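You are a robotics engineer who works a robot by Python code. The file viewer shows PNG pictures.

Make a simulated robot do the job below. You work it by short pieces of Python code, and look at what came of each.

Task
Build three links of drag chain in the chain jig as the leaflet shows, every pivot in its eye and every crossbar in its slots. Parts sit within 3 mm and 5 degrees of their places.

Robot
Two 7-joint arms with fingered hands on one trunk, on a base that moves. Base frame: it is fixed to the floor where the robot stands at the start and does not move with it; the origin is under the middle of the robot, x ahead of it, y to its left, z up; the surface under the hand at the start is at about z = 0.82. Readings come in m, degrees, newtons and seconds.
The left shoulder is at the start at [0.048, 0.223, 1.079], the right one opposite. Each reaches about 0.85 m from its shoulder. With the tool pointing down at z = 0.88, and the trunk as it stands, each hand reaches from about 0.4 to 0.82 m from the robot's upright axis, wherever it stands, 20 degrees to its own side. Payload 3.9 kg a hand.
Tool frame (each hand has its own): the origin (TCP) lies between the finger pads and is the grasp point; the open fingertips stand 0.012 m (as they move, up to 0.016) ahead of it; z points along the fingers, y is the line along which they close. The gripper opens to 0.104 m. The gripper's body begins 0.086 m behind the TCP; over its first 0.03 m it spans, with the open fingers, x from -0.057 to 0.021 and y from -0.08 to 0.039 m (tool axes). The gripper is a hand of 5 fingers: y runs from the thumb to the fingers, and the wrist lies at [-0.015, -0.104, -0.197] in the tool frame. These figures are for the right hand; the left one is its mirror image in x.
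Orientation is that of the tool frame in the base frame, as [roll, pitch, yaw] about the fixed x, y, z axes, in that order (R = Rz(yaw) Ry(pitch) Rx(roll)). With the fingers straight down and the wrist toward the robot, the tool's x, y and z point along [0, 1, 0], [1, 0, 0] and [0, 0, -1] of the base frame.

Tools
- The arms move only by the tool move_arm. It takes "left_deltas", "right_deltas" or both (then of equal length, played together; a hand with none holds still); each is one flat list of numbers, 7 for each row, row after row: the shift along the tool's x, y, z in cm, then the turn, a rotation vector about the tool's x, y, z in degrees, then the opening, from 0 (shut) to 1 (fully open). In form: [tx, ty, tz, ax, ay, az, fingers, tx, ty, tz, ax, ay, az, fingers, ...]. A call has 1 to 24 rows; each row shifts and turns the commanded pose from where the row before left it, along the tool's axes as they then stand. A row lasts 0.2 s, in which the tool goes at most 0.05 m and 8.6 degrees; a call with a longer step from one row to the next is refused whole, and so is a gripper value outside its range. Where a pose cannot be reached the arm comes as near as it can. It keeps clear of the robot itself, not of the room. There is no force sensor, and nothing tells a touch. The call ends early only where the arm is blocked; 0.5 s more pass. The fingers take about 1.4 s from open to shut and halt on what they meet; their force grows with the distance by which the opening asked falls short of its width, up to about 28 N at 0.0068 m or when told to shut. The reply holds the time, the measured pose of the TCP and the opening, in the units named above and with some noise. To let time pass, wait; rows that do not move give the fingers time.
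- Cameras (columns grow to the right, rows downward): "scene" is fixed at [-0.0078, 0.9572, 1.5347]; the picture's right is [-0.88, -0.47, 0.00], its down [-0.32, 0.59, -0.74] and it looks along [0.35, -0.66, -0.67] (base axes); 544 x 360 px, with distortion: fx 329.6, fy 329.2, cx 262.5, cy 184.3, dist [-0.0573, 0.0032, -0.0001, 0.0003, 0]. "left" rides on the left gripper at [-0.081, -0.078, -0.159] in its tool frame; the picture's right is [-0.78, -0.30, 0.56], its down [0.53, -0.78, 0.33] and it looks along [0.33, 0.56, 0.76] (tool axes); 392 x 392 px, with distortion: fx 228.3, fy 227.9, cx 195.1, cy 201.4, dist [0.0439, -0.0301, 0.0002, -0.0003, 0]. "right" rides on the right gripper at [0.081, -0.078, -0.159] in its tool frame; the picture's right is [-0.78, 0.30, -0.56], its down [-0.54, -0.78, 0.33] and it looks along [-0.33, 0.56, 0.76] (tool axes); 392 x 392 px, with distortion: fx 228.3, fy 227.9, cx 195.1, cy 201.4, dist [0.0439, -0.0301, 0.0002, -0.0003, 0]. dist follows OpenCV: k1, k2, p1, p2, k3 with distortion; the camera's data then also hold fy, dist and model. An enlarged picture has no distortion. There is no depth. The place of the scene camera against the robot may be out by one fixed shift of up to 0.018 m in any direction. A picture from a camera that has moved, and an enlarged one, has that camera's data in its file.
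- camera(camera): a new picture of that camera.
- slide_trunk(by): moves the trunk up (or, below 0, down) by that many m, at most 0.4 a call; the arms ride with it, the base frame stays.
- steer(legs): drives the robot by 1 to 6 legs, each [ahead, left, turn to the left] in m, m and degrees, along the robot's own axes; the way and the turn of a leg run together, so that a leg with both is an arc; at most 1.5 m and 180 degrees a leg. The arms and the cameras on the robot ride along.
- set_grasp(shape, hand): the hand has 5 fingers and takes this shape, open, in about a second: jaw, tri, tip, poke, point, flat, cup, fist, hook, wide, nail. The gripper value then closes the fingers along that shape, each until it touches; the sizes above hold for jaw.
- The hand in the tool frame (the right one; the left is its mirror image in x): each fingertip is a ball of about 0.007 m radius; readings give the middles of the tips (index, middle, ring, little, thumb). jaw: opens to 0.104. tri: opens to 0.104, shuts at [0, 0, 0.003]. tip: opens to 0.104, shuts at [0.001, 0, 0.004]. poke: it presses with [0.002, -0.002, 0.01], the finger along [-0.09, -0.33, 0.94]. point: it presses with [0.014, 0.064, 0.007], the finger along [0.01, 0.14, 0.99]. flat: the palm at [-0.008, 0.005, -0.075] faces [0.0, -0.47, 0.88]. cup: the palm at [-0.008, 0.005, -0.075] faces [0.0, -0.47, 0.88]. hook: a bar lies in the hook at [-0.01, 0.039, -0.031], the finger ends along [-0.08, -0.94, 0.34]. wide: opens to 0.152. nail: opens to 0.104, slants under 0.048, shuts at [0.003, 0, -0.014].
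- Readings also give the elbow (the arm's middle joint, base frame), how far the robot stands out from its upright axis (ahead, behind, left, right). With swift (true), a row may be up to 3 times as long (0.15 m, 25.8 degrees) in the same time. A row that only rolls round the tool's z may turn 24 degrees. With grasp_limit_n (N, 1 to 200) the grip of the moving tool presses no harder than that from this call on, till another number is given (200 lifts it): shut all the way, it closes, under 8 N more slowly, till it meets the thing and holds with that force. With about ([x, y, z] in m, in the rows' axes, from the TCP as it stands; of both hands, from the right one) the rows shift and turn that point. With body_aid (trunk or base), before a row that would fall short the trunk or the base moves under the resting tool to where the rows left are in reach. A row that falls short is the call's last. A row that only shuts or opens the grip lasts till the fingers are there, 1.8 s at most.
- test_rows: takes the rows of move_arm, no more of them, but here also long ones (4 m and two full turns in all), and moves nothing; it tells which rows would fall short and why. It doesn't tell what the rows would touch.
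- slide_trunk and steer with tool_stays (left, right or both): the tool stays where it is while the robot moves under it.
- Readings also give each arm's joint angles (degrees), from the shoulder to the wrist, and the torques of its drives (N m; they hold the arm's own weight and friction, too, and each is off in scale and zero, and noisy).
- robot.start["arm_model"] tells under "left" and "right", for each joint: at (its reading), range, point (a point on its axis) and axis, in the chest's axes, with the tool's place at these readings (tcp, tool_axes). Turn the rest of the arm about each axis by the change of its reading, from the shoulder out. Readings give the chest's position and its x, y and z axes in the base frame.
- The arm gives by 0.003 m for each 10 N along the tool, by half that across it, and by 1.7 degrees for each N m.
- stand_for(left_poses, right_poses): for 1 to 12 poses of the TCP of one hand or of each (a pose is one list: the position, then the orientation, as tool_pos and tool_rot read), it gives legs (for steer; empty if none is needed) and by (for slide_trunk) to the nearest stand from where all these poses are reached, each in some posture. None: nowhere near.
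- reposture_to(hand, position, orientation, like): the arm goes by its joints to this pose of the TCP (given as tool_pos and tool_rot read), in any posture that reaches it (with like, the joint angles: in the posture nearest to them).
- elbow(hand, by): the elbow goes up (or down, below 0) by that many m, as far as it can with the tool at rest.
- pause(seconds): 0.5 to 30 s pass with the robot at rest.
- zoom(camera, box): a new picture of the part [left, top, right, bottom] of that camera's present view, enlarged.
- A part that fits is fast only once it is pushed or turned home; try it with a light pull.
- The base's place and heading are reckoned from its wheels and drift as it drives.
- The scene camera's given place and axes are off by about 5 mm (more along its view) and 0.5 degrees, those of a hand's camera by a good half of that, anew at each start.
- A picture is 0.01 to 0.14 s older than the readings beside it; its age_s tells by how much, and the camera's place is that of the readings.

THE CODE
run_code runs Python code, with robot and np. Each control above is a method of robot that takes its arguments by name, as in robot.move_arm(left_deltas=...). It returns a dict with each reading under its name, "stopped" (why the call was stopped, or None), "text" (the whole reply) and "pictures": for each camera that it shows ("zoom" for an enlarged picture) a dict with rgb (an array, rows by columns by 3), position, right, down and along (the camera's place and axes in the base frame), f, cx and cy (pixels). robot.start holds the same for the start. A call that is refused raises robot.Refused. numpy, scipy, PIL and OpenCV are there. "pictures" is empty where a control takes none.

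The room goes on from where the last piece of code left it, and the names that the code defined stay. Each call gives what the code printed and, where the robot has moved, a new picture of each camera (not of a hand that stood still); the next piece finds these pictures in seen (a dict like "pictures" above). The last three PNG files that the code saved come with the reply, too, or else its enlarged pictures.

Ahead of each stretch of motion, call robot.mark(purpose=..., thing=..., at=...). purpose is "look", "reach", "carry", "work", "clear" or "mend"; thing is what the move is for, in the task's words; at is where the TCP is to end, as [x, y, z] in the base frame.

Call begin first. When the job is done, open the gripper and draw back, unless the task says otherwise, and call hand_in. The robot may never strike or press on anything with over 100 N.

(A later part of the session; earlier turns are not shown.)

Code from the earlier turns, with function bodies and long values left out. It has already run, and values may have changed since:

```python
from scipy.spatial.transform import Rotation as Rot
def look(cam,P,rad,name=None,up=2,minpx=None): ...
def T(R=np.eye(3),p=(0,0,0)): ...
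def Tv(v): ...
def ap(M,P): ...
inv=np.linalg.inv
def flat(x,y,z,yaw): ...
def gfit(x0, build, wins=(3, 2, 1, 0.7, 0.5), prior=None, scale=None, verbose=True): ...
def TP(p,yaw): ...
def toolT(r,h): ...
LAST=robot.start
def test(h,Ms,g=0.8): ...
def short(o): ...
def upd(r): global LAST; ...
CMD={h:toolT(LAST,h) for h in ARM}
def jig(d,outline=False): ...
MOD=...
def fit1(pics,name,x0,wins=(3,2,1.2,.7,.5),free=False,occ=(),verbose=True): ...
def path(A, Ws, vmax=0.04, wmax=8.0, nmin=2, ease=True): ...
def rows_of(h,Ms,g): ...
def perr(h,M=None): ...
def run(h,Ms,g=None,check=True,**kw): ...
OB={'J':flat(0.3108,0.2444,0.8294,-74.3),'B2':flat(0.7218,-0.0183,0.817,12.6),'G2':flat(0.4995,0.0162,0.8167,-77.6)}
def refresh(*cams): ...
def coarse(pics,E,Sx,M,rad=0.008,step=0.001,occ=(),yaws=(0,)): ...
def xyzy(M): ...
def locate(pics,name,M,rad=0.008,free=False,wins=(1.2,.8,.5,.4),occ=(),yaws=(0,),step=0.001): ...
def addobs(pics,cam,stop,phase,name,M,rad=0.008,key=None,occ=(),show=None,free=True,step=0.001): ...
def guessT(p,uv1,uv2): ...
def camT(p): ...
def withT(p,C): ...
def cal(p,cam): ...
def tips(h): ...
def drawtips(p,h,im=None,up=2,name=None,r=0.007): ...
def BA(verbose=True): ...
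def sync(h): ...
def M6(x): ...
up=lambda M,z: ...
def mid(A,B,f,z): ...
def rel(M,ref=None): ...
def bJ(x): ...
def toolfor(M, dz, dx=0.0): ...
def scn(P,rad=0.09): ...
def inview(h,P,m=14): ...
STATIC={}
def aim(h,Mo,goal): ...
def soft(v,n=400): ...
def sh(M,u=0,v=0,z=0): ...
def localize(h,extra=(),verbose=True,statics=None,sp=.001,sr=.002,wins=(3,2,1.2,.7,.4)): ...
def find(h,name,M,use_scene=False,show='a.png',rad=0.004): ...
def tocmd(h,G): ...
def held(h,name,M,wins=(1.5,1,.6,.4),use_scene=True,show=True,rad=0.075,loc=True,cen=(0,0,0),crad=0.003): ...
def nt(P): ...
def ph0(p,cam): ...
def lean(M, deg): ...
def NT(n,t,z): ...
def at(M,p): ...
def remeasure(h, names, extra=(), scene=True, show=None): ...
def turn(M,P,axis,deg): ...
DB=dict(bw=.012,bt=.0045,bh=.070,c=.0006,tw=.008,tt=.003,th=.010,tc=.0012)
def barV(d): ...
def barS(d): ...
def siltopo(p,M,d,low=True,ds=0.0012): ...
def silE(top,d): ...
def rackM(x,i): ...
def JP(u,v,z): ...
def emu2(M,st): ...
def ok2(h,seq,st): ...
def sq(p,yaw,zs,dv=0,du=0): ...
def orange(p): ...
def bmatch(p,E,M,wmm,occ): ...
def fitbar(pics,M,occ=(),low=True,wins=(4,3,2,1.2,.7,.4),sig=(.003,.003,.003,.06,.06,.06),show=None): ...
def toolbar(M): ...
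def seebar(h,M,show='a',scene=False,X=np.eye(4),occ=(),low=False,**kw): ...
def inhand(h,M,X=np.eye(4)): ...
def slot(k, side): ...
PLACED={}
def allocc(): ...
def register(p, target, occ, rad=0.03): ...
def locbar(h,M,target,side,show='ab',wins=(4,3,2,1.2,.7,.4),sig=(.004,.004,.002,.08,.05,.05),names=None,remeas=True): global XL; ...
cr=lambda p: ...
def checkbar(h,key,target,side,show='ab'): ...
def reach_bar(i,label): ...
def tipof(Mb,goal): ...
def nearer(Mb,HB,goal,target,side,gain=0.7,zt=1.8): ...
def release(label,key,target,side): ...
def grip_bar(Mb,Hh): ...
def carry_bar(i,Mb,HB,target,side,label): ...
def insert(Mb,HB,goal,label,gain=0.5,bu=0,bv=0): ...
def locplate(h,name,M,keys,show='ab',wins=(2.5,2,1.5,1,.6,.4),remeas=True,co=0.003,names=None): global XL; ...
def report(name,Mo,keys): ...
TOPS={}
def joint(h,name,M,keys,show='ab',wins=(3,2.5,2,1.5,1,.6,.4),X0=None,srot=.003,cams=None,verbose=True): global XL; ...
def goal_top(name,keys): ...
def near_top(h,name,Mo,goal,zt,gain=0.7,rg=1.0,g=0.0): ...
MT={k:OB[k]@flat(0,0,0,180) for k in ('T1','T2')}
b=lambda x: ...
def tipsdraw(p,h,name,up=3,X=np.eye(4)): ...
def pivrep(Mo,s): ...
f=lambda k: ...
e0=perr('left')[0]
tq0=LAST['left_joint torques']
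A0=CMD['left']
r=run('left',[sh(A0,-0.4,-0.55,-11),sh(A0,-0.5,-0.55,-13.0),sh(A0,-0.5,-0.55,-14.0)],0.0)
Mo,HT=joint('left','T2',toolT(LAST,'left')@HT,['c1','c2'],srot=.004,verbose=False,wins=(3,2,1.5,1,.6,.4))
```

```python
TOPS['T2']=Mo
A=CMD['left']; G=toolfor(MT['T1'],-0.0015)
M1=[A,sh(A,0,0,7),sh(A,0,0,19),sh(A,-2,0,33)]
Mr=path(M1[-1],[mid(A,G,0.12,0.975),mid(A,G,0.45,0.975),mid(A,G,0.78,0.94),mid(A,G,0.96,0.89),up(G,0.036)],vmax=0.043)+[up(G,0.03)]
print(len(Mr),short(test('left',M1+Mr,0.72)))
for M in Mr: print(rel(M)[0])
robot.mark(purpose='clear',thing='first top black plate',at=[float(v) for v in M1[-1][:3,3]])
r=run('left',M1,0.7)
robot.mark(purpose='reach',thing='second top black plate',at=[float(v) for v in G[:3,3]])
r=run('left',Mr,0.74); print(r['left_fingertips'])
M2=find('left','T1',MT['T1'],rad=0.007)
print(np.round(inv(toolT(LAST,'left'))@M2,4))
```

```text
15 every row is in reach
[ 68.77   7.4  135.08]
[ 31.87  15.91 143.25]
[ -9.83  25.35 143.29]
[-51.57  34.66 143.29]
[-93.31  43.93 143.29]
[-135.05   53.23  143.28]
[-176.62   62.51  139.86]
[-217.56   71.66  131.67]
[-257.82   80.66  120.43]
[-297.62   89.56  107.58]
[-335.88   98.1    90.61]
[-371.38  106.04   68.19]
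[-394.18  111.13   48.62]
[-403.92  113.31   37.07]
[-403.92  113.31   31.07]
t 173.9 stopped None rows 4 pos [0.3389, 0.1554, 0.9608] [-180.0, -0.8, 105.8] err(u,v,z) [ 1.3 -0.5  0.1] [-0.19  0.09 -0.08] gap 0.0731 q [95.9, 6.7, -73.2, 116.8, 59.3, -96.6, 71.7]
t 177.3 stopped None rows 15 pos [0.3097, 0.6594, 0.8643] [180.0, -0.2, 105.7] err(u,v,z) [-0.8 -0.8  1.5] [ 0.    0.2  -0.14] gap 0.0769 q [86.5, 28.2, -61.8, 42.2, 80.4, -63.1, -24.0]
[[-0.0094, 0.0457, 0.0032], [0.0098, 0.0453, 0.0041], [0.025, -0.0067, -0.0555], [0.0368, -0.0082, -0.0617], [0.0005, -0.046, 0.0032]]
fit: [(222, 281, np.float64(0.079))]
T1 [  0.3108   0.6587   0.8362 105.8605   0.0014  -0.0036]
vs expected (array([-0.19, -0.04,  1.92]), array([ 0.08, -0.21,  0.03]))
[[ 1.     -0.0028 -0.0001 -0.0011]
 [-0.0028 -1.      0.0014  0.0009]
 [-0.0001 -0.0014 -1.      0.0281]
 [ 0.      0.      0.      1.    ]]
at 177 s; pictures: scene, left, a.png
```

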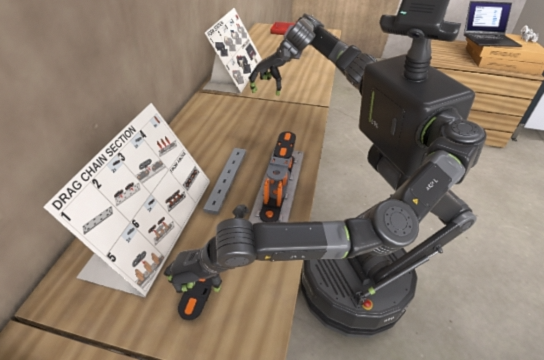

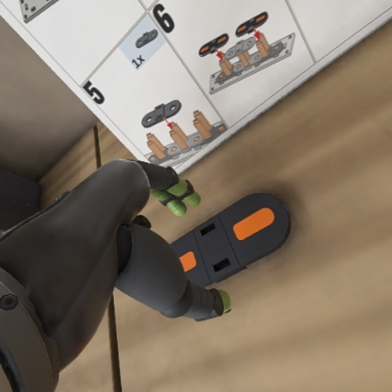

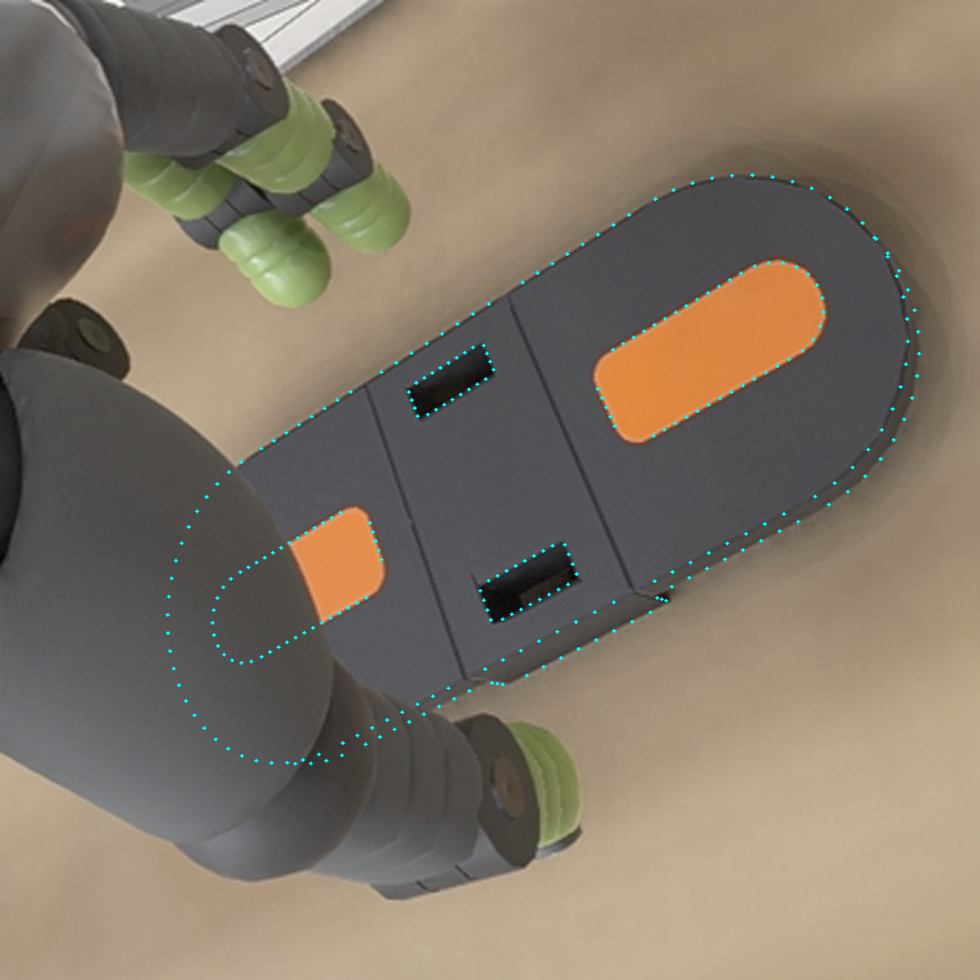

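```python
A=CMD['left']; d=A[:3,:3]@np.array([-0.0006,0.0018,0])
Ms=[T(p=d*k)@up(A,z/1000) for k,z in ((0.5,-9),(1,-19),(1,-26.5),(1,-30.2))]
r=run('left',Ms,[0.74,0.73,0.70,0.67]); print(r['left_fingertips'],r['left_joint torques'])
M2=find('left','T1',M2,rad=0.004)
print(np.round(inv(toolT(LAST,'left'))@M2,4))
```

```text
t 178.6 stopped None rows 4 pos [0.3103, 0.6589, 0.8312] [180.0, -0.1, 105.7] err(u,v,z) [-0.7 -2.2 -1.4] [ 0.    0.1  -0.14] gap 0.0689 q [83.7, 27.3, -61.3, 40.8, 80.0, -60.3, -25.5]
[[-0.0084, 0.0415, 0.0042], [0.0088, 0.0417, 0.004], [0.025, -0.0067, -0.0555], [0.0358, -0.008, -0.0618], [-0.0001, -0.0419, 0.003]] [19.45, 0.47, 4.53, 2.57, 0.29, 0.58, 0.03]
fit: [(196, 281, np.float64(0.123))]
T1 [  0.3116   0.6573   0.8355 105.9862   0.0032  -0.0052]
vs expected (array([-1.54, -0.36, -0.72]), array([ 0.1 , -0.09,  0.13]))
[[ 1.     -0.005  -0.0034 -0.0019]
 [-0.005  -1.      0.0033  0.0008]
 [-0.0034 -0.0032 -1.     -0.0043]
 [ 0.      0.      0.      1.    ]]
at 179 s; pictures: scene, left, a.png
```

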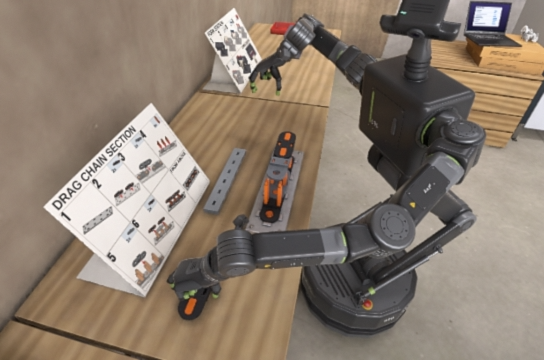

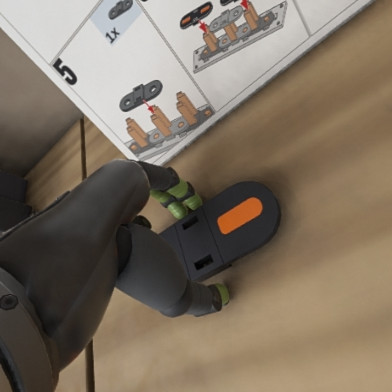

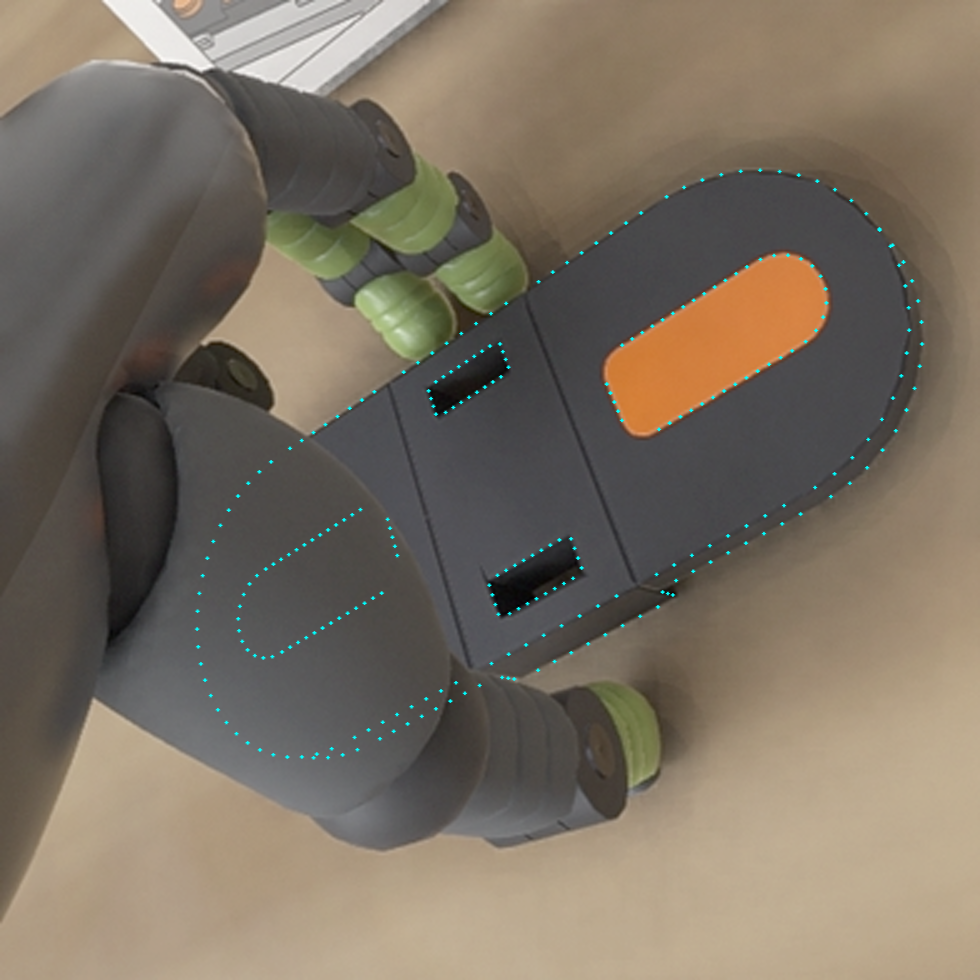

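```python
A=sh(CMD['left'],0.6,0.6,0.7)
r=run('left',[A,A],[0.61,0.0],grasp_limit_n=10); print(r['left_fingertips'],r['left_joint torques'])
M2=find('left','T1',M2,rad=0.007)
HT=inv(toolT(LAST,'left'))@M2; print(np.round(HT,4))
```

```text
t 180.3 stopped None rows 2 pos [0.3122, 0.6573, 0.832] [180.0, -0.1, 105.7] err(u,v,z) [ 0.7 -1.4 -1.3] [ 0.    0.1  -0.14] gap 0.0509 q [83.7, 27.2, -61.3, 40.9, 79.9, -60.3, -25.3]
[[-0.0077, 0.032, 0.0042], [0.0086, 0.0325, 0.0037], [0.025, -0.0064, -0.0603], [0.0363, -0.0065, -0.0665], [-0.0007, -0.0345, 0.0029]] [19.92, 0.43, 4.57, 2.53, 0.3, 0.58, -0.02]
fit: [(186, 281, np.float64(0.111))]
T1 [  0.3091   0.6573   0.8354 105.9504   0.0016  -0.0065]
vs expected (array([ 0.69,  2.37, -0.09]), array([-0.09, -0.08, -0.04]))
[[ 1.     -0.0044 -0.0048  0.0009]
 [-0.0044 -1.      0.0017 -0.003 ]
 [-0.0048 -0.0016 -1.     -0.0034]
 [ 0.      0.      0.      1.    ]]
at 180 s; pictures: scene, left, a.png
```

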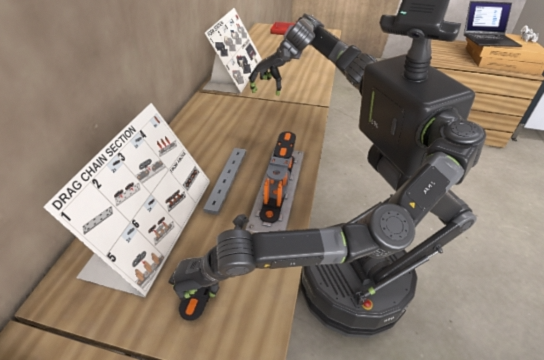

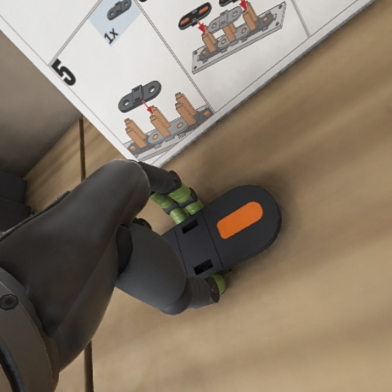

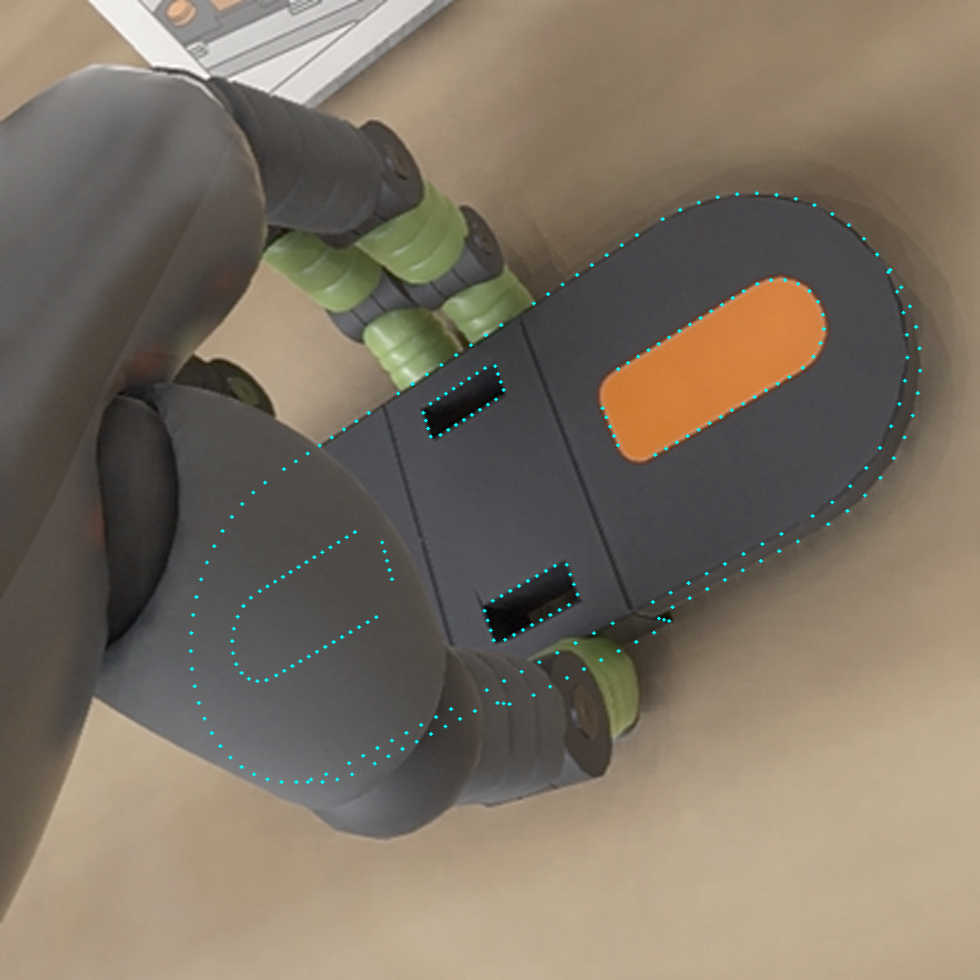

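```python
refresh('scene')
occ=allocc()
for n in ('G2','T2'):
    M=TOPS[n]; ps=scn(M[:3,3],0.07); oc=occ+[(m,MOD[k][1]) for k,m in TOPS.items() if k!=n]
    x=gfit(np.zeros(6),lambda x:[(ps,*MOD[n],M@Tv(x),oc)],wins=(2,1.2,.7,.4),prior=lambda x:soft(x/np.r_[.002,.002,.0002,.01,.01,.02],10),scale=np.r_[[.001]*3,[.02]*3])
    TOPS[n]=M@Tv(x); print(n,rel(TOPS[n]))
GL=goal_top('T1',['c5','c6']); print(rel(GL))
yw=Rot.from_matrix(HT[:3,:3]@np.diag([1,-1,-1])).as_rotvec()[2]
Hn=T(Rot.from_rotvec([0,0,yw]).as_matrix()@np.diag([1.,-1,-1]),HT[:3,3])
Tg=GL@inv(Hn); A=CMD['left']
robot.mark(purpose='carry',thing='second top black plate',at=[float(v) for v in Tg[:3,3]])
Tg=sh(Tg,-1.5,-0.8,0.5)
Ms=[up(A,0.004),up(A,0.012)]
Ms+=path(Ms[-1],[mid(A,Tg,0.05,0.885),mid(A,Tg,0.25,0.94),mid(A,Tg,0.55,0.968),mid(A,Tg,0.92,0.965),up(Tg,0.027)],vmax=0.034)+[up(Tg,0.0235),up(Tg,0.022)]
print(np.array([rel(M@HT)[0] for M in Ms]))
r=run('left',Ms,0.0); print(r['left_fingertips'],r['left_elbow'])
Mo,HT=joint('left','T1',toolT(LAST,'left')@HT,['c5','c6'],srot=.004,wins=(4,3,2.5,2,1.5,1,.6,.4)); pivrep(Mo,1)
```

```text
fit: [(240, 240, np.float64(0.125))]
G2 (array([-0.32, -0.77, 84.43]), array([ -0.07,   0.04, 178.82]))
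fit: [(270, 278, np.float64(0.08))]
T2 (array([89.72, -1.02, 98.54]), array([  -0.23,   -0.06, -179.1 ]))
(array([-90.96,  -0.19,  98.6 ]), array([  0.  ,   0.  , 179.51]))
[[-403.6   112.73    8.95]
 [-403.6   112.73   16.95]
 [-399.4   111.19   31.62]
 [-386.59  106.51   59.  ]
 [-365.38   98.76   83.94]
 [-339.84   89.43  103.82]
 [-311.32   79.    118.45]
 [-281.68   68.17  130.32]
 [-250.9    56.92  138.17]
 [-219.29   45.37  139.65]
 [-187.61   33.79  139.31]
 [-155.94   22.21  138.5 ]
 [-124.29   10.64  137.09]
 [-102.53    2.69  131.59]
 [ -92.46   -0.99  126.1 ]
 [ -92.46   -0.99  122.6 ]
 [ -92.46   -0.99  121.1 ]]
t 184.0 stopped None rows 17 pos [0.2909, 0.328, 0.9496] [-179.8, 0.0, 105.4] err(u,v,z) [0.5 1.8 0.2] [-0.2   0.    0.26] gap 0.0501 q [90.0, 35.7, -68.0, 117.6, 65.5, -83.2, 46.6]
[[-0.0084, 0.0322, 0.0039], [0.0088, 0.0324, 0.0045], [0.025, -0.0056, -0.0649], [0.0365, -0.0062, -0.0712], [-0.0007, -0.0345, 0.0029]] [-0.0658, 0.4585, 1.0504]
[('fH', 33, np.float64(0.13)), ('fH', 31, np.float64(0.16)), ('fH', 1, np.float64(0.1)), ('fH', 3, np.float64(0.75)), ('fS', 31, np.float64(0.31)), ('fH', 84, np.float64(0.23)), ('fS', 183, np.float64(0.1)), ('fH', 76, np.float64(0.21)), ('fS', 81, np.float64(0.21)), ('fH', 159, np.float64(0.08)), ('fS', 31, np.float64(0.35)), ('fH', 79, np.float64(0.09)), ('fS', 95, np.float64(0.29)), ('bHc3', 58, np.float64(0.04)), ('bSc3', 19, np.float64(0.13)), ('bHc5', 66, np.float64(0.08)), ('bSc5', 68, np.float64(0.05)), ('bSc6', 39, np.float64(0.03)), ('pH', 173, np.float64(0.14)), ('pS', 249, np.float64(0.18))]
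hand off [ 0.62  0.85 -0.17] [ 0.26 -0.01 -0.  ] scene off [-0.03 -0.27  0.26]
in jig [-91.21   0.25 119.44] [  0.56   0.85 179.15]  in hand [ 0.71 -4.37 -1.7 ] [ 0.44 -1.1   0.39]
c5 tip [-91.02 -19.18  95.6 ] slot mouth minus tip (u,v,z) [-0.27  0.29 10.02]
c6 tip [-90.73  19.    95.6 ] slot mouth minus tip (u,v,z) [0.02 0.1  9.65]
plate tilt about (u,v,z) [-0.56 -0.85 -0.86]
pivot end minus eye mouth (u,v,z) [-0.7  -0.72 15.01] G2 [-0.32 -0.77 84.43] [ -0.07   0.04 178.82]
at 184 s; pictures: scene, left, a.png, b.png
```

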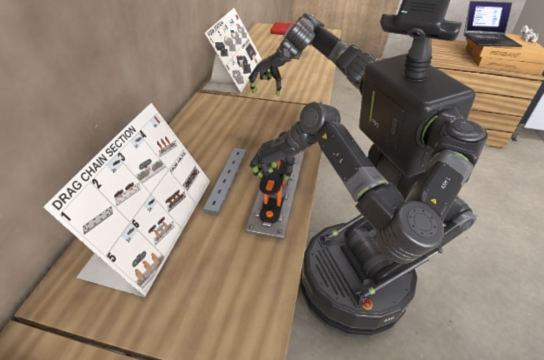

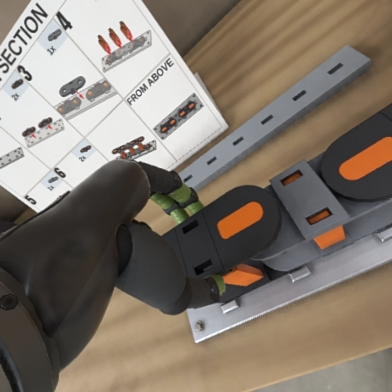

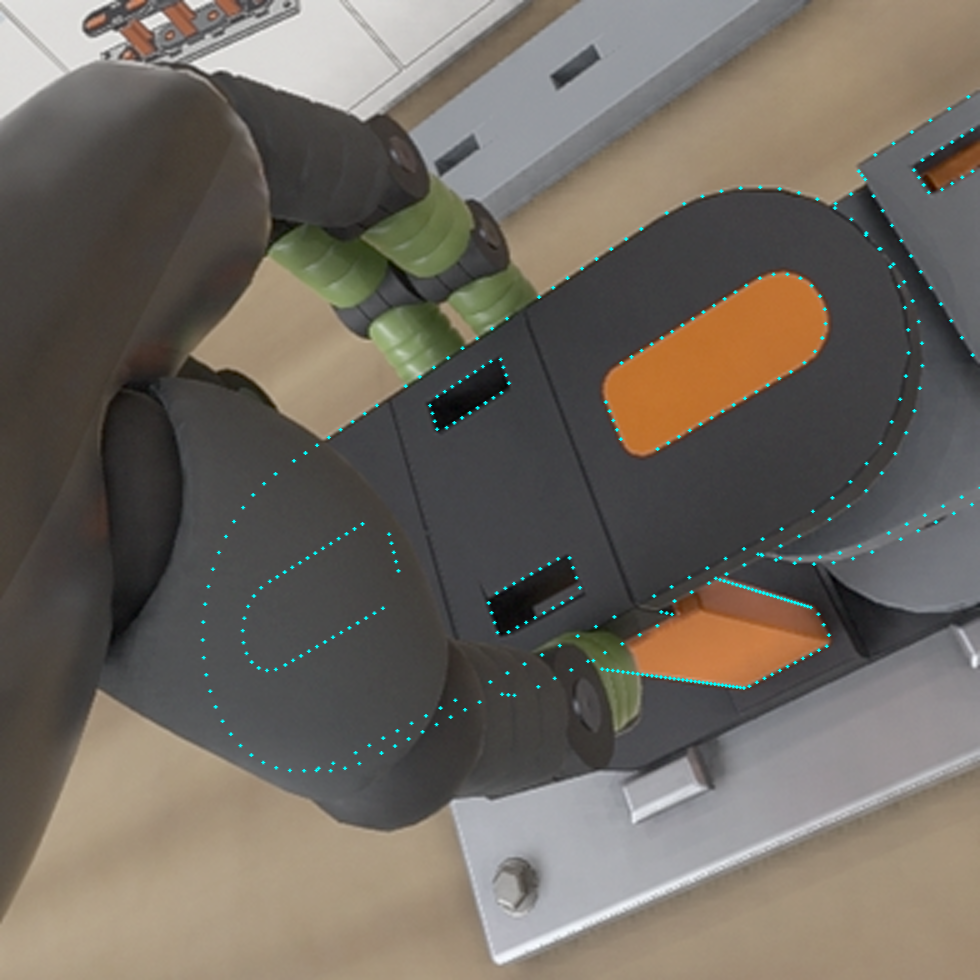

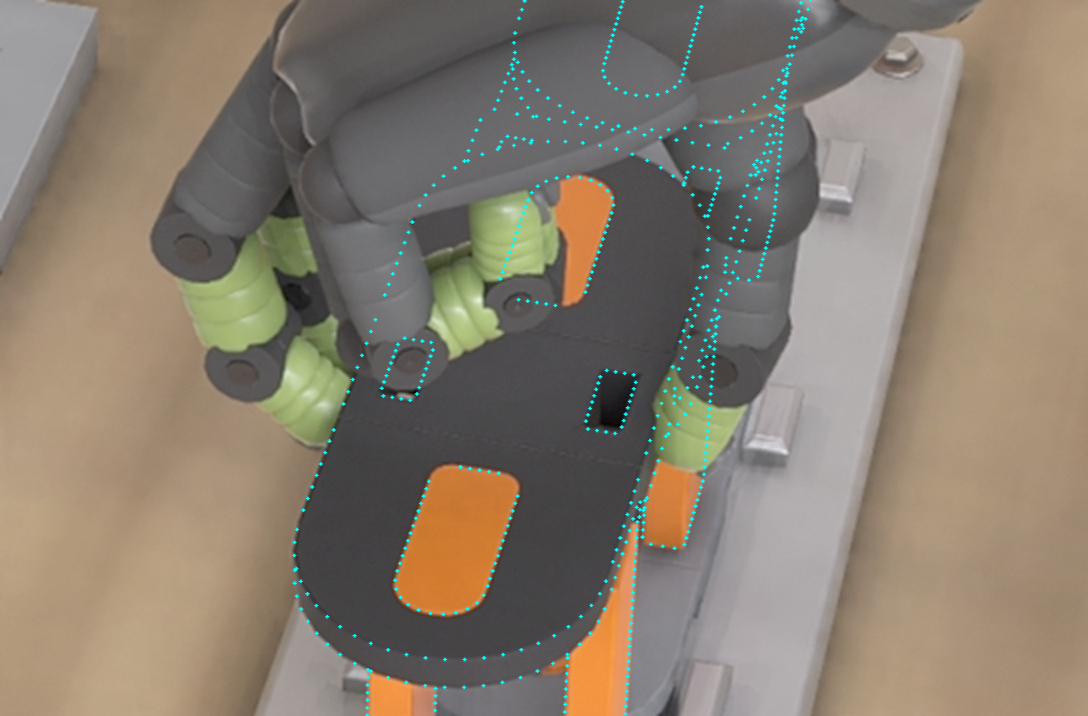

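```python
GL=OB['J']@flat(-.0906,0.0003,0.0986,179.95)
r=near_top('left','T1',Mo,GL,3.0,gain=0.8,rg=0.9)
Mo,HT=joint('left','T1',toolT(LAST,'left')@HT,['c5','c6'],srot=.004,verbose=False); pivrep(Mo,1)
```

```text
shift [ 0.4   0.19 -6.84] turn [0.51 0.76 0.73]
t 184.9 stopped None rows 3 pos [0.2899, 0.3266, 0.9419] [179.6, -0.9, 105.9] err(u,v,z) [ 1.1  0.4 -0.7] [-0.1   0.13  0.03] gap 0.0501 q [89.5, 35.4, -68.8, 118.5, 63.4, -83.4, 47.8]
hand off [-0.62  0.76 -0.92] [ 0.27 -0.08  0.2 ] scene off [ 0.04 -0.21  0.11]
in jig [-90.23   0.18 112.52] [ -0.27   0.08 179.73]  in hand [-0.33 -2.96 -3.29] [ 0.27 -1.22  0.5 ]
c5 tip [-91.15 -19.25  95.6 ] slot mouth minus tip (u,v,z) [0.85 0.49 2.83]
c6 tip [-90.65  18.99  95.6 ] slot mouth minus tip (u,v,z) [0.54 0.25 3.01]
plate tilt about (u,v,z) [ 0.27 -0.08 -0.27]
pivot end minus eye mouth (u,v,z) [ 0.11 -0.12  7.49] G2 [-0.32 -0.77 84.43] [ -0.07   0.04 178.82]
at 185 s; pictures: scene, left, a.png, b.png
```

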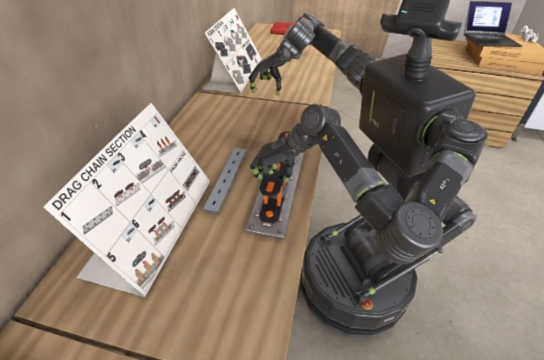

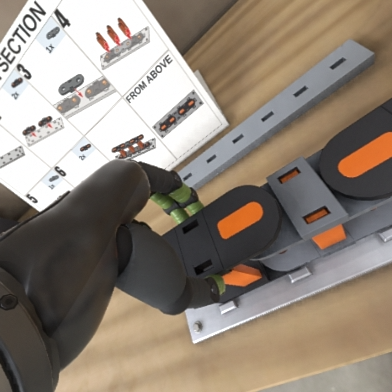

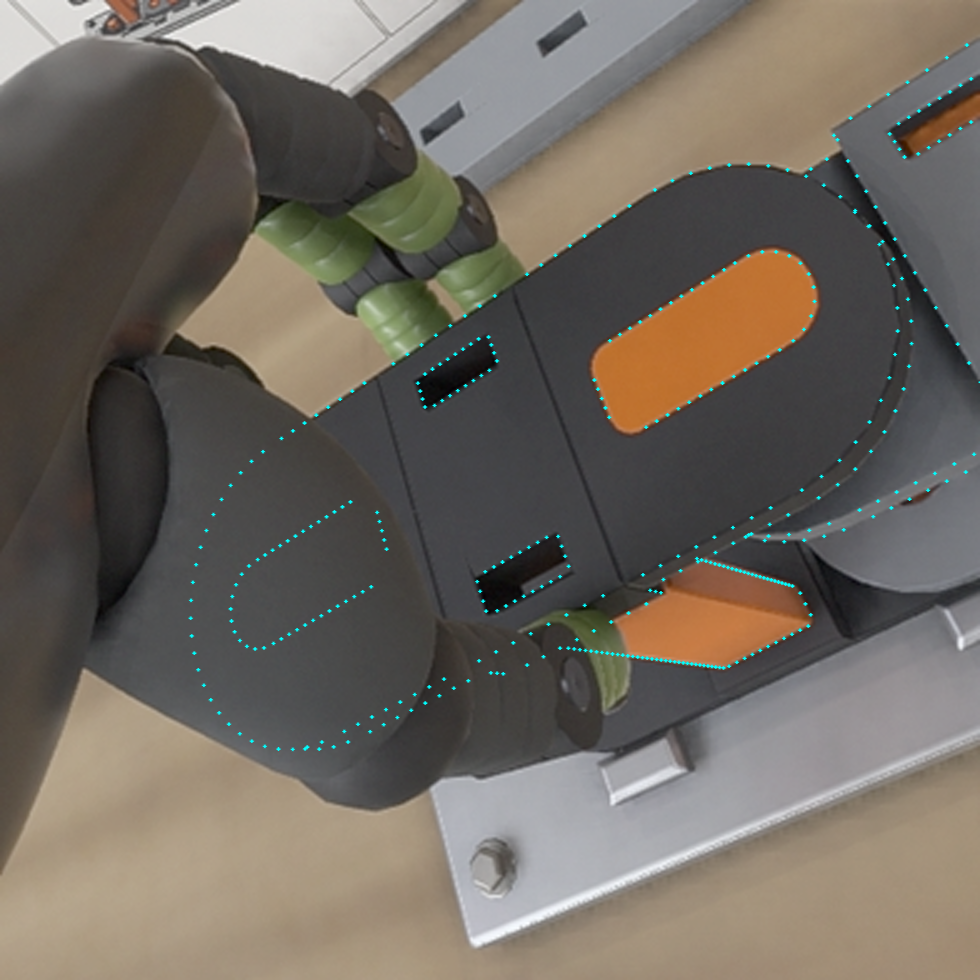

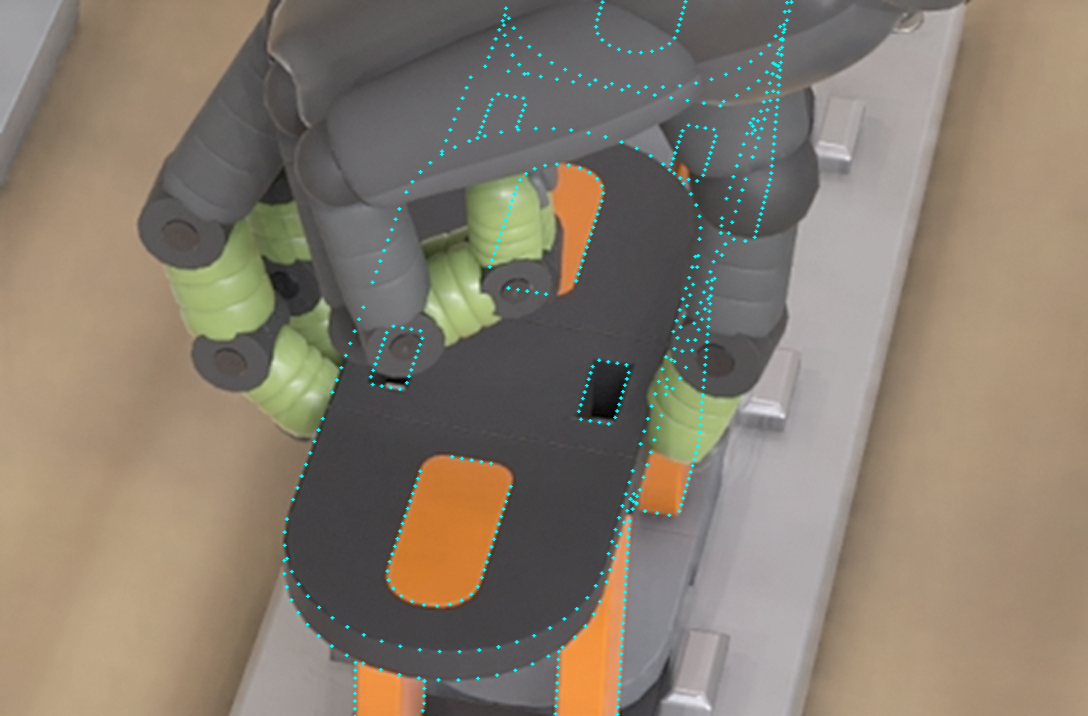

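```python
robot.mark(purpose='work',thing='second top black plate',at=[float(v) for v in sh(toolT(LAST,'left'),0,0,-14)[:3,3]])
e0=perr('left')[0]; tq0=LAST['left_joint torques']; A0=CMD['left']
r=run('left',[sh(A0,-0.2,-0.1,-2),sh(A0,-0.35,-0.15,-4),sh(A0,-0.35,-0.15,-5.8)],0.0); print(perr('left')[0]-e0,tq0,r['left_joint torques'],r['left_fingertips'])
Mo,HT=joint('left','T1',toolT(LAST,'left')@HT,['c5','c6'],srot=.004,verbose=False); pivrep(Mo,1)
```

```text
t 185.8 stopped None rows 3 pos [0.2895, 0.3283, 0.9368] [179.7, -0.9, 105.9] err(u,v,z) [-0.3  0.6 -0. ] [-0.2   0.13  0.03] gap 0.0501 q [88.9, 35.7, -69.1, 118.7, 62.8, -82.9, 47.7]
[-1.4  0.2  0.7] [14.12, -0.47, 6.78, 0.39, -0.73, 0.57, 0.05] [13.98, 0.42, 6.88, 0.15, -0.76, 0.61, -0.03] [[-0.0084, 0.0322, 0.0039], [0.0088, 0.0324, 0.0045], [0.025, -0.004, -0.065], [0.0365, -0.0062, -0.0712], [-0.0002, -0.0339, 0.0027]]
hand off [ 0.64  0.88 -1.41] [ 0.25  0.04 -0.02] scene off [ 0.07 -0.2   0.12]
in jig [-90.72  -0.24 107.55] [  -0.23    0.23 -179.45]  in hand [-0.32 -3.59 -3.9 ] [ 0.11 -1.37 -0.55]
c5 tip [-90.96 -19.21  95.6 ] slot mouth minus tip (u,v,z) [ 0.47  0.02 -2.13]
c6 tip [-90.78  18.98  95.6 ] slot mouth minus tip (u,v,z) [-0.07 -0.17 -1.98]
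plate tilt about (u,v,z) [ 0.23 -0.22  0.55]
pivot end minus eye mouth (u,v,z) [-0.36  0.1   2.63] G2 [-0.32 -0.77 84.43] [ -0.07   0.04 178.82]
at 186 s; pictures: scene, left, a.png, b.png
```

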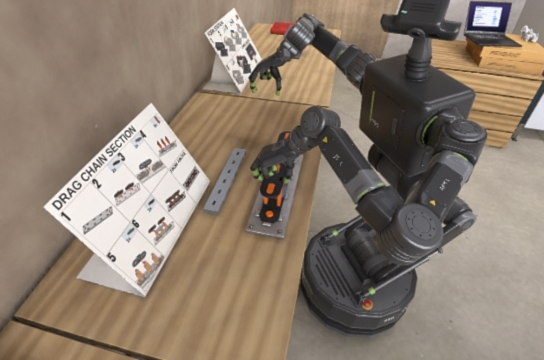

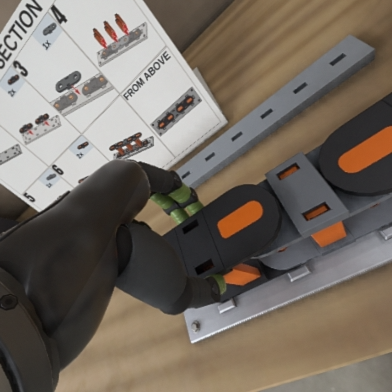

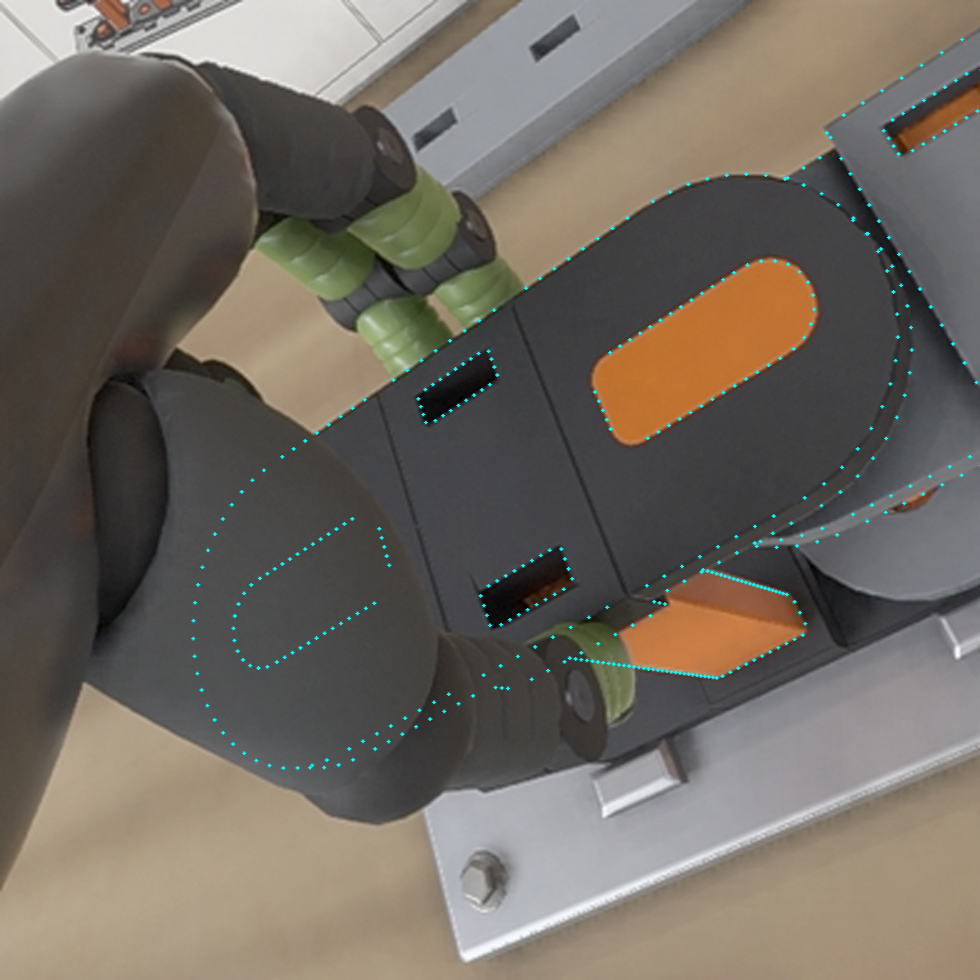

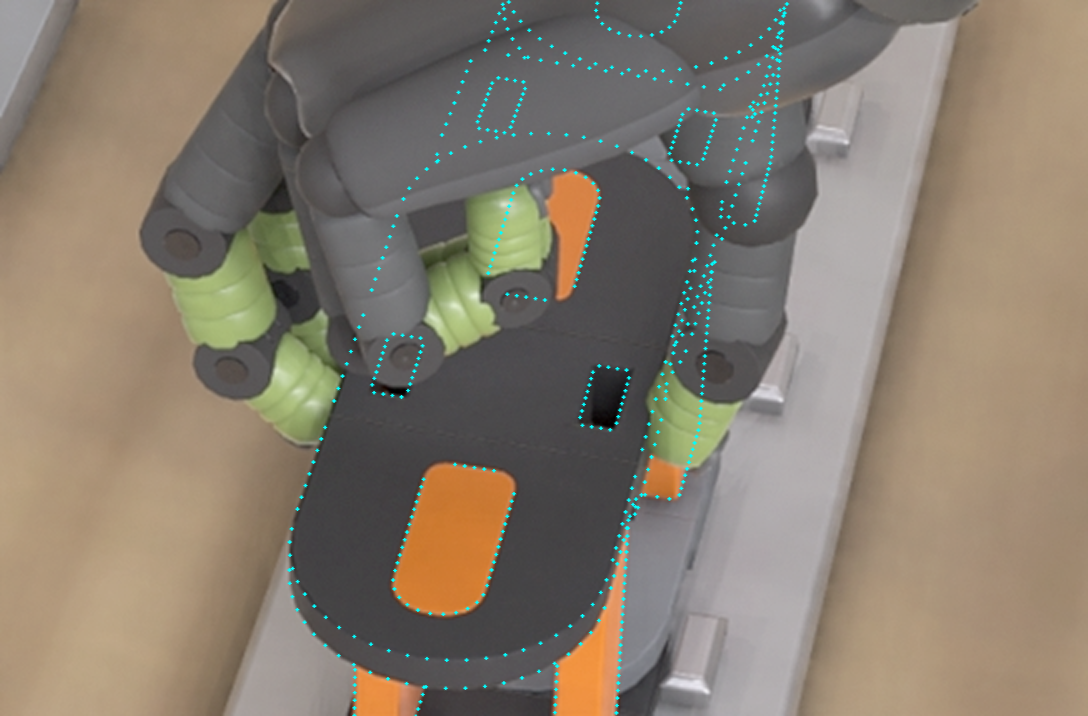

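```python
r=run('left',[sh(A0,-0.25,-0.15,-8.2),sh(A0,-0.2,-0.15,-10.8)],0.0); print(perr('left')[0]-e0,tq0,r['left_joint torques'],r['left_fingertips'])
Mo,HT=joint('left','T1',toolT(LAST,'left')@HT,['c5','c6'],srot=.004,verbose=False); pivrep(Mo,1)
p_,e_=rel(Mo)
if p_[2]<104 and abs(e_[1])<1.5:
    dz=p_[2]-98.5
    r=run('left',[sh(A0,-0.2,-0.15,-10.8-dz*0.6),sh(A0,-0.2,-0.15,-10.8-dz-0.3),sh(A0,-0.2,-0.15,-10.8-dz-1.3)],0.0); print(perr('left')[0]-e0,tq0,r['left_joint torques'],r['left_fingertips'])
    Mo,HT=joint('left','T1',toolT(LAST,'left')@HT,['c5','c6'],srot=.004,verbose=False); pivrep(Mo,1)
```

```text
t 186.6 stopped None rows 2 pos [0.2889, 0.3275, 0.9327] [179.6, -0.9, 105.9] err(u,v,z) [ 0.1 -0.2  0.9] [-0.1   0.13  0.03] gap 0.0501 q [88.4, 35.9, -69.4, 119.0, 62.2, -82.6, 47.9]
[-1.  -0.6  1.6] [14.12, -0.47, 6.78, 0.39, -0.73, 0.57, 0.05] [13.82, 0.44, 6.82, -0.06, -0.69, 0.57, -0.04] [[-0.0084, 0.0322, 0.0039], [0.0088, 0.0324, 0.0045], [0.025, -0.004, -0.065], [0.0365, -0.0062, -0.0712], [-0.0002, -0.0339, 0.0027]]
hand off [-0.79  2.3  -0.23] [ 0.32 -0.03 -0.02] scene off [ 0.08 -0.22  0.12]
in jig [-90.46  -0.9  103.07] [  -0.25    0.46 -179.34]  in hand [-1.44 -4.87 -2.38] [ 0.27 -1.66 -0.66]
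c5 tip [-90.72 -19.56  95.6 ] slot mouth minus tip (u,v,z) [ 0.59 -0.28 -6.62]
c6 tip [-90.78  18.72  95.6 ] slot mouth minus tip (u,v,z) [ 0.21 -0.56 -6.45]
plate tilt about (u,v,z) [ 0.26 -0.46  0.66]
pivot end minus eye mouth (u,v,z) [-0.04 -0.47 -1.66] G2 [-0.32 -0.77 84.43] [ -0.07   0.04 178.82]
t 187.4 stopped None rows 3 pos [0.2897, 0.3269, 0.9279] [179.6, -0.9, 105.9] err(u,v,z) [0.9 0.4 2. ] [-0.1   0.13  0.03] gap 0.0501 q [87.8, 35.8, -69.7, 119.1, 61.4, -82.3, 48.1]
[-0.2  0.   2.7] [14.12, -0.47, 6.78, 0.39, -0.73, 0.57, 0.05] [13.2, -0.48, 5.72, 0.1, -0.57, 0.39, -0.03] [[-0.0084, 0.0322, 0.0039], [0.0088, 0.0324, 0.0045], [0.025, -0.004, -0.065], [0.0365, -0.0062, -0.0712], [-0.0002, -0.0339, 0.0027]]
hand off [ 0.06  1.16 -0.83] [0.17 0.02 0.01] scene off [ 0.12 -0.24 -0.  ]
in jig [-90.14  -0.79  98.44] [  -0.32    0.27 -179.83]  in hand [-0.1  -4.22 -3.12] [ 0.11 -1.33 -0.15]
c5 tip [-90.66 -19.42  95.6 ] slot mouth minus tip (u,v,z) [  0.65  -0.28 -11.26]
c6 tip [-90.7   18.71  95.6 ] slot mouth minus tip (u,v,z) [  0.57  -0.42 -11.05]
plate tilt about (u,v,z) [ 0.32 -0.26  0.17]
pivot end minus eye mouth (u,v,z) [ 0.24 -0.72 -6.44] G2 [-0.32 -0.77 84.43] [ -0.07   0.04 178.82]
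at 187 s; pictures: scene, left, a.png, b.png
```

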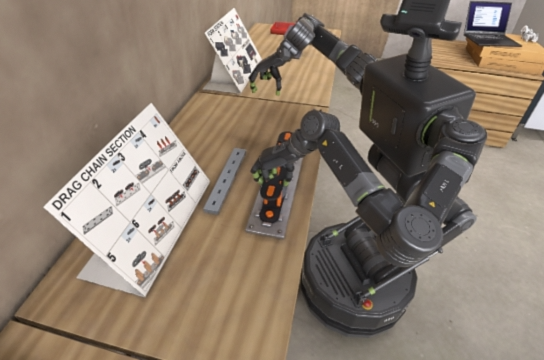

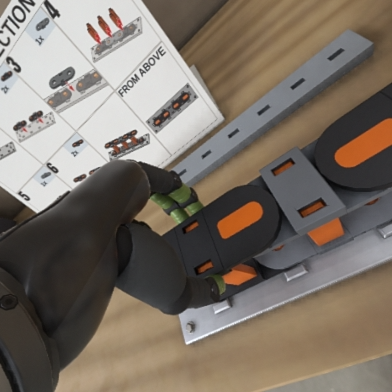

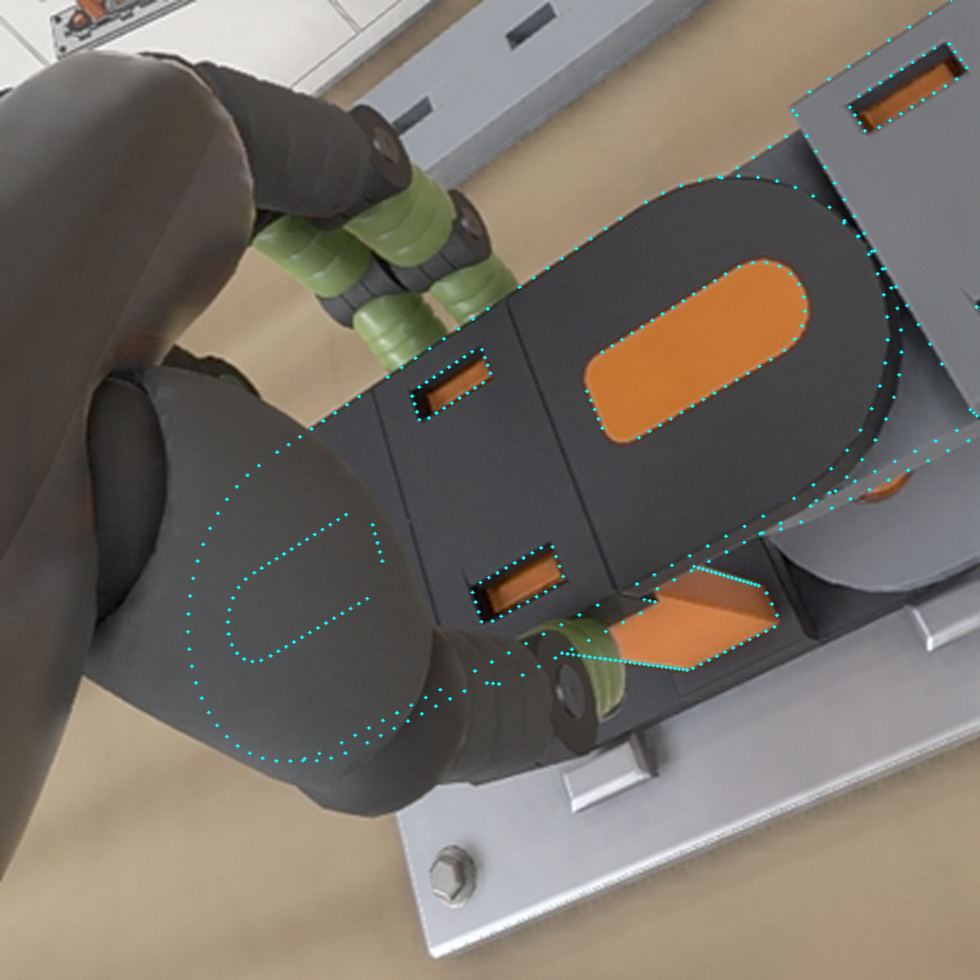

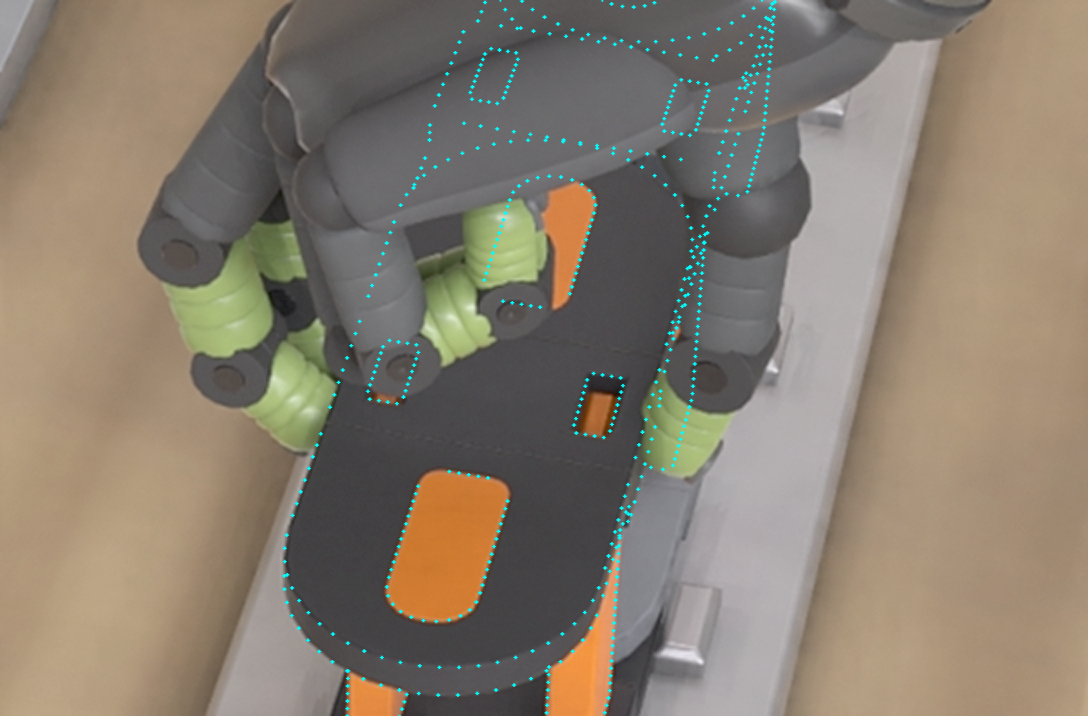

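```python
TOPS['T1']=Mo
A=CMD['left']
Pk=TP(ap(OB['J'],[-0.30,-0.13,0.19]),115)
Ms=[A,sh(A,0,0,7),sh(A,0,0,20)]
Ms+=path(Ms[-1],[mid(A,Pk,0.1,0.978),mid(A,Pk,0.5,1.01),Pk],vmax=0.042)
g=[0.7]*4+list(np.linspace(0.75,1.0,len(Ms)-4))
robot.mark(purpose='clear',thing='second top black plate',at=[float(v) for v in Pk[:3,3]])
r=run('left',Ms,g)
refresh('scene')
ALL={k:(n,M) for k,(n,M) in STATIC.items()}; ALL.update({k:(k,M) for k,M in TOPS.items()})
for k,(n,M) in ALL.items():
    ps=scn(M[:3,3],0.07); oc=[(m,MOD[q][1]) for kk,(q,m) in ALL.items() if kk!=k]+[(m,barS(DB)) for m in PLACED.values()]
    x=gfit(np.zeros(6),lambda x:[(ps,*MOD[n],M@Tv(x),oc)],wins=(1.5,1,.7,.4),prior=lambda x:soft(x/np.r_[.002,.002,.001,.02,.02,.02],10),scale=np.r_[[.001]*3,[.02]*3])
    print(k,*rel(M@Tv(x)))
    if k in TOPS: TOPS[k]=M@Tv(x)
look('scene',ap(OB['J'],[0,0,0.05]),0.14,'a.png',2)
look('scene',ap(OB['J'],[-0.08,0,0.05]),0.08,'b.png',2)
look('scene',ap(OB['J'],[0.06,0,0.06]),0.07,'c.png',2)
```

```text
t 191.8 stopped None rows 11 pos [0.1059, 0.4928, 1.0202] [-179.9, 0.0, 115.1] err(u,v,z) [-0.2  0.9 -1.5] [-0.1  -0.02  0.1 ] gap 0.0994 q [91.8, 70.8, -55.5, 114.4, 87.0, -82.8, 21.0]
fit: [(68, 69, np.float64(0.094))]
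B2 [89.93 -0.82  0.77] [ -0.55  -0.53 179.81]
fit: [(175, 187, np.float64(0.076))]
B1 [-90.45  -0.67   0.75] [ -0.41  -0.   179.88]
fit: [(76, 76, np.float64(0.136))]
G1 [-0.75 -1.07 14.67] [ -0.36  -0.12 179.61]
fit: [(155, 155, np.float64(0.109))]
G2 [-0.41 -0.91 84.76] [  0.02   0.22 179.18]
fit: [(274, 278, np.float64(0.081))]
T2 [89.19 -1.09 98.92] [  -0.25   -0.1  -179.1 ]
fit: [(284, 289, np.float64(0.103))]
T1 [-90.12  -0.77  98.6 ] [  -0.31    0.1  -179.91]
at 192 s; pictures: scene, left, a.png, b.png, c.png
```

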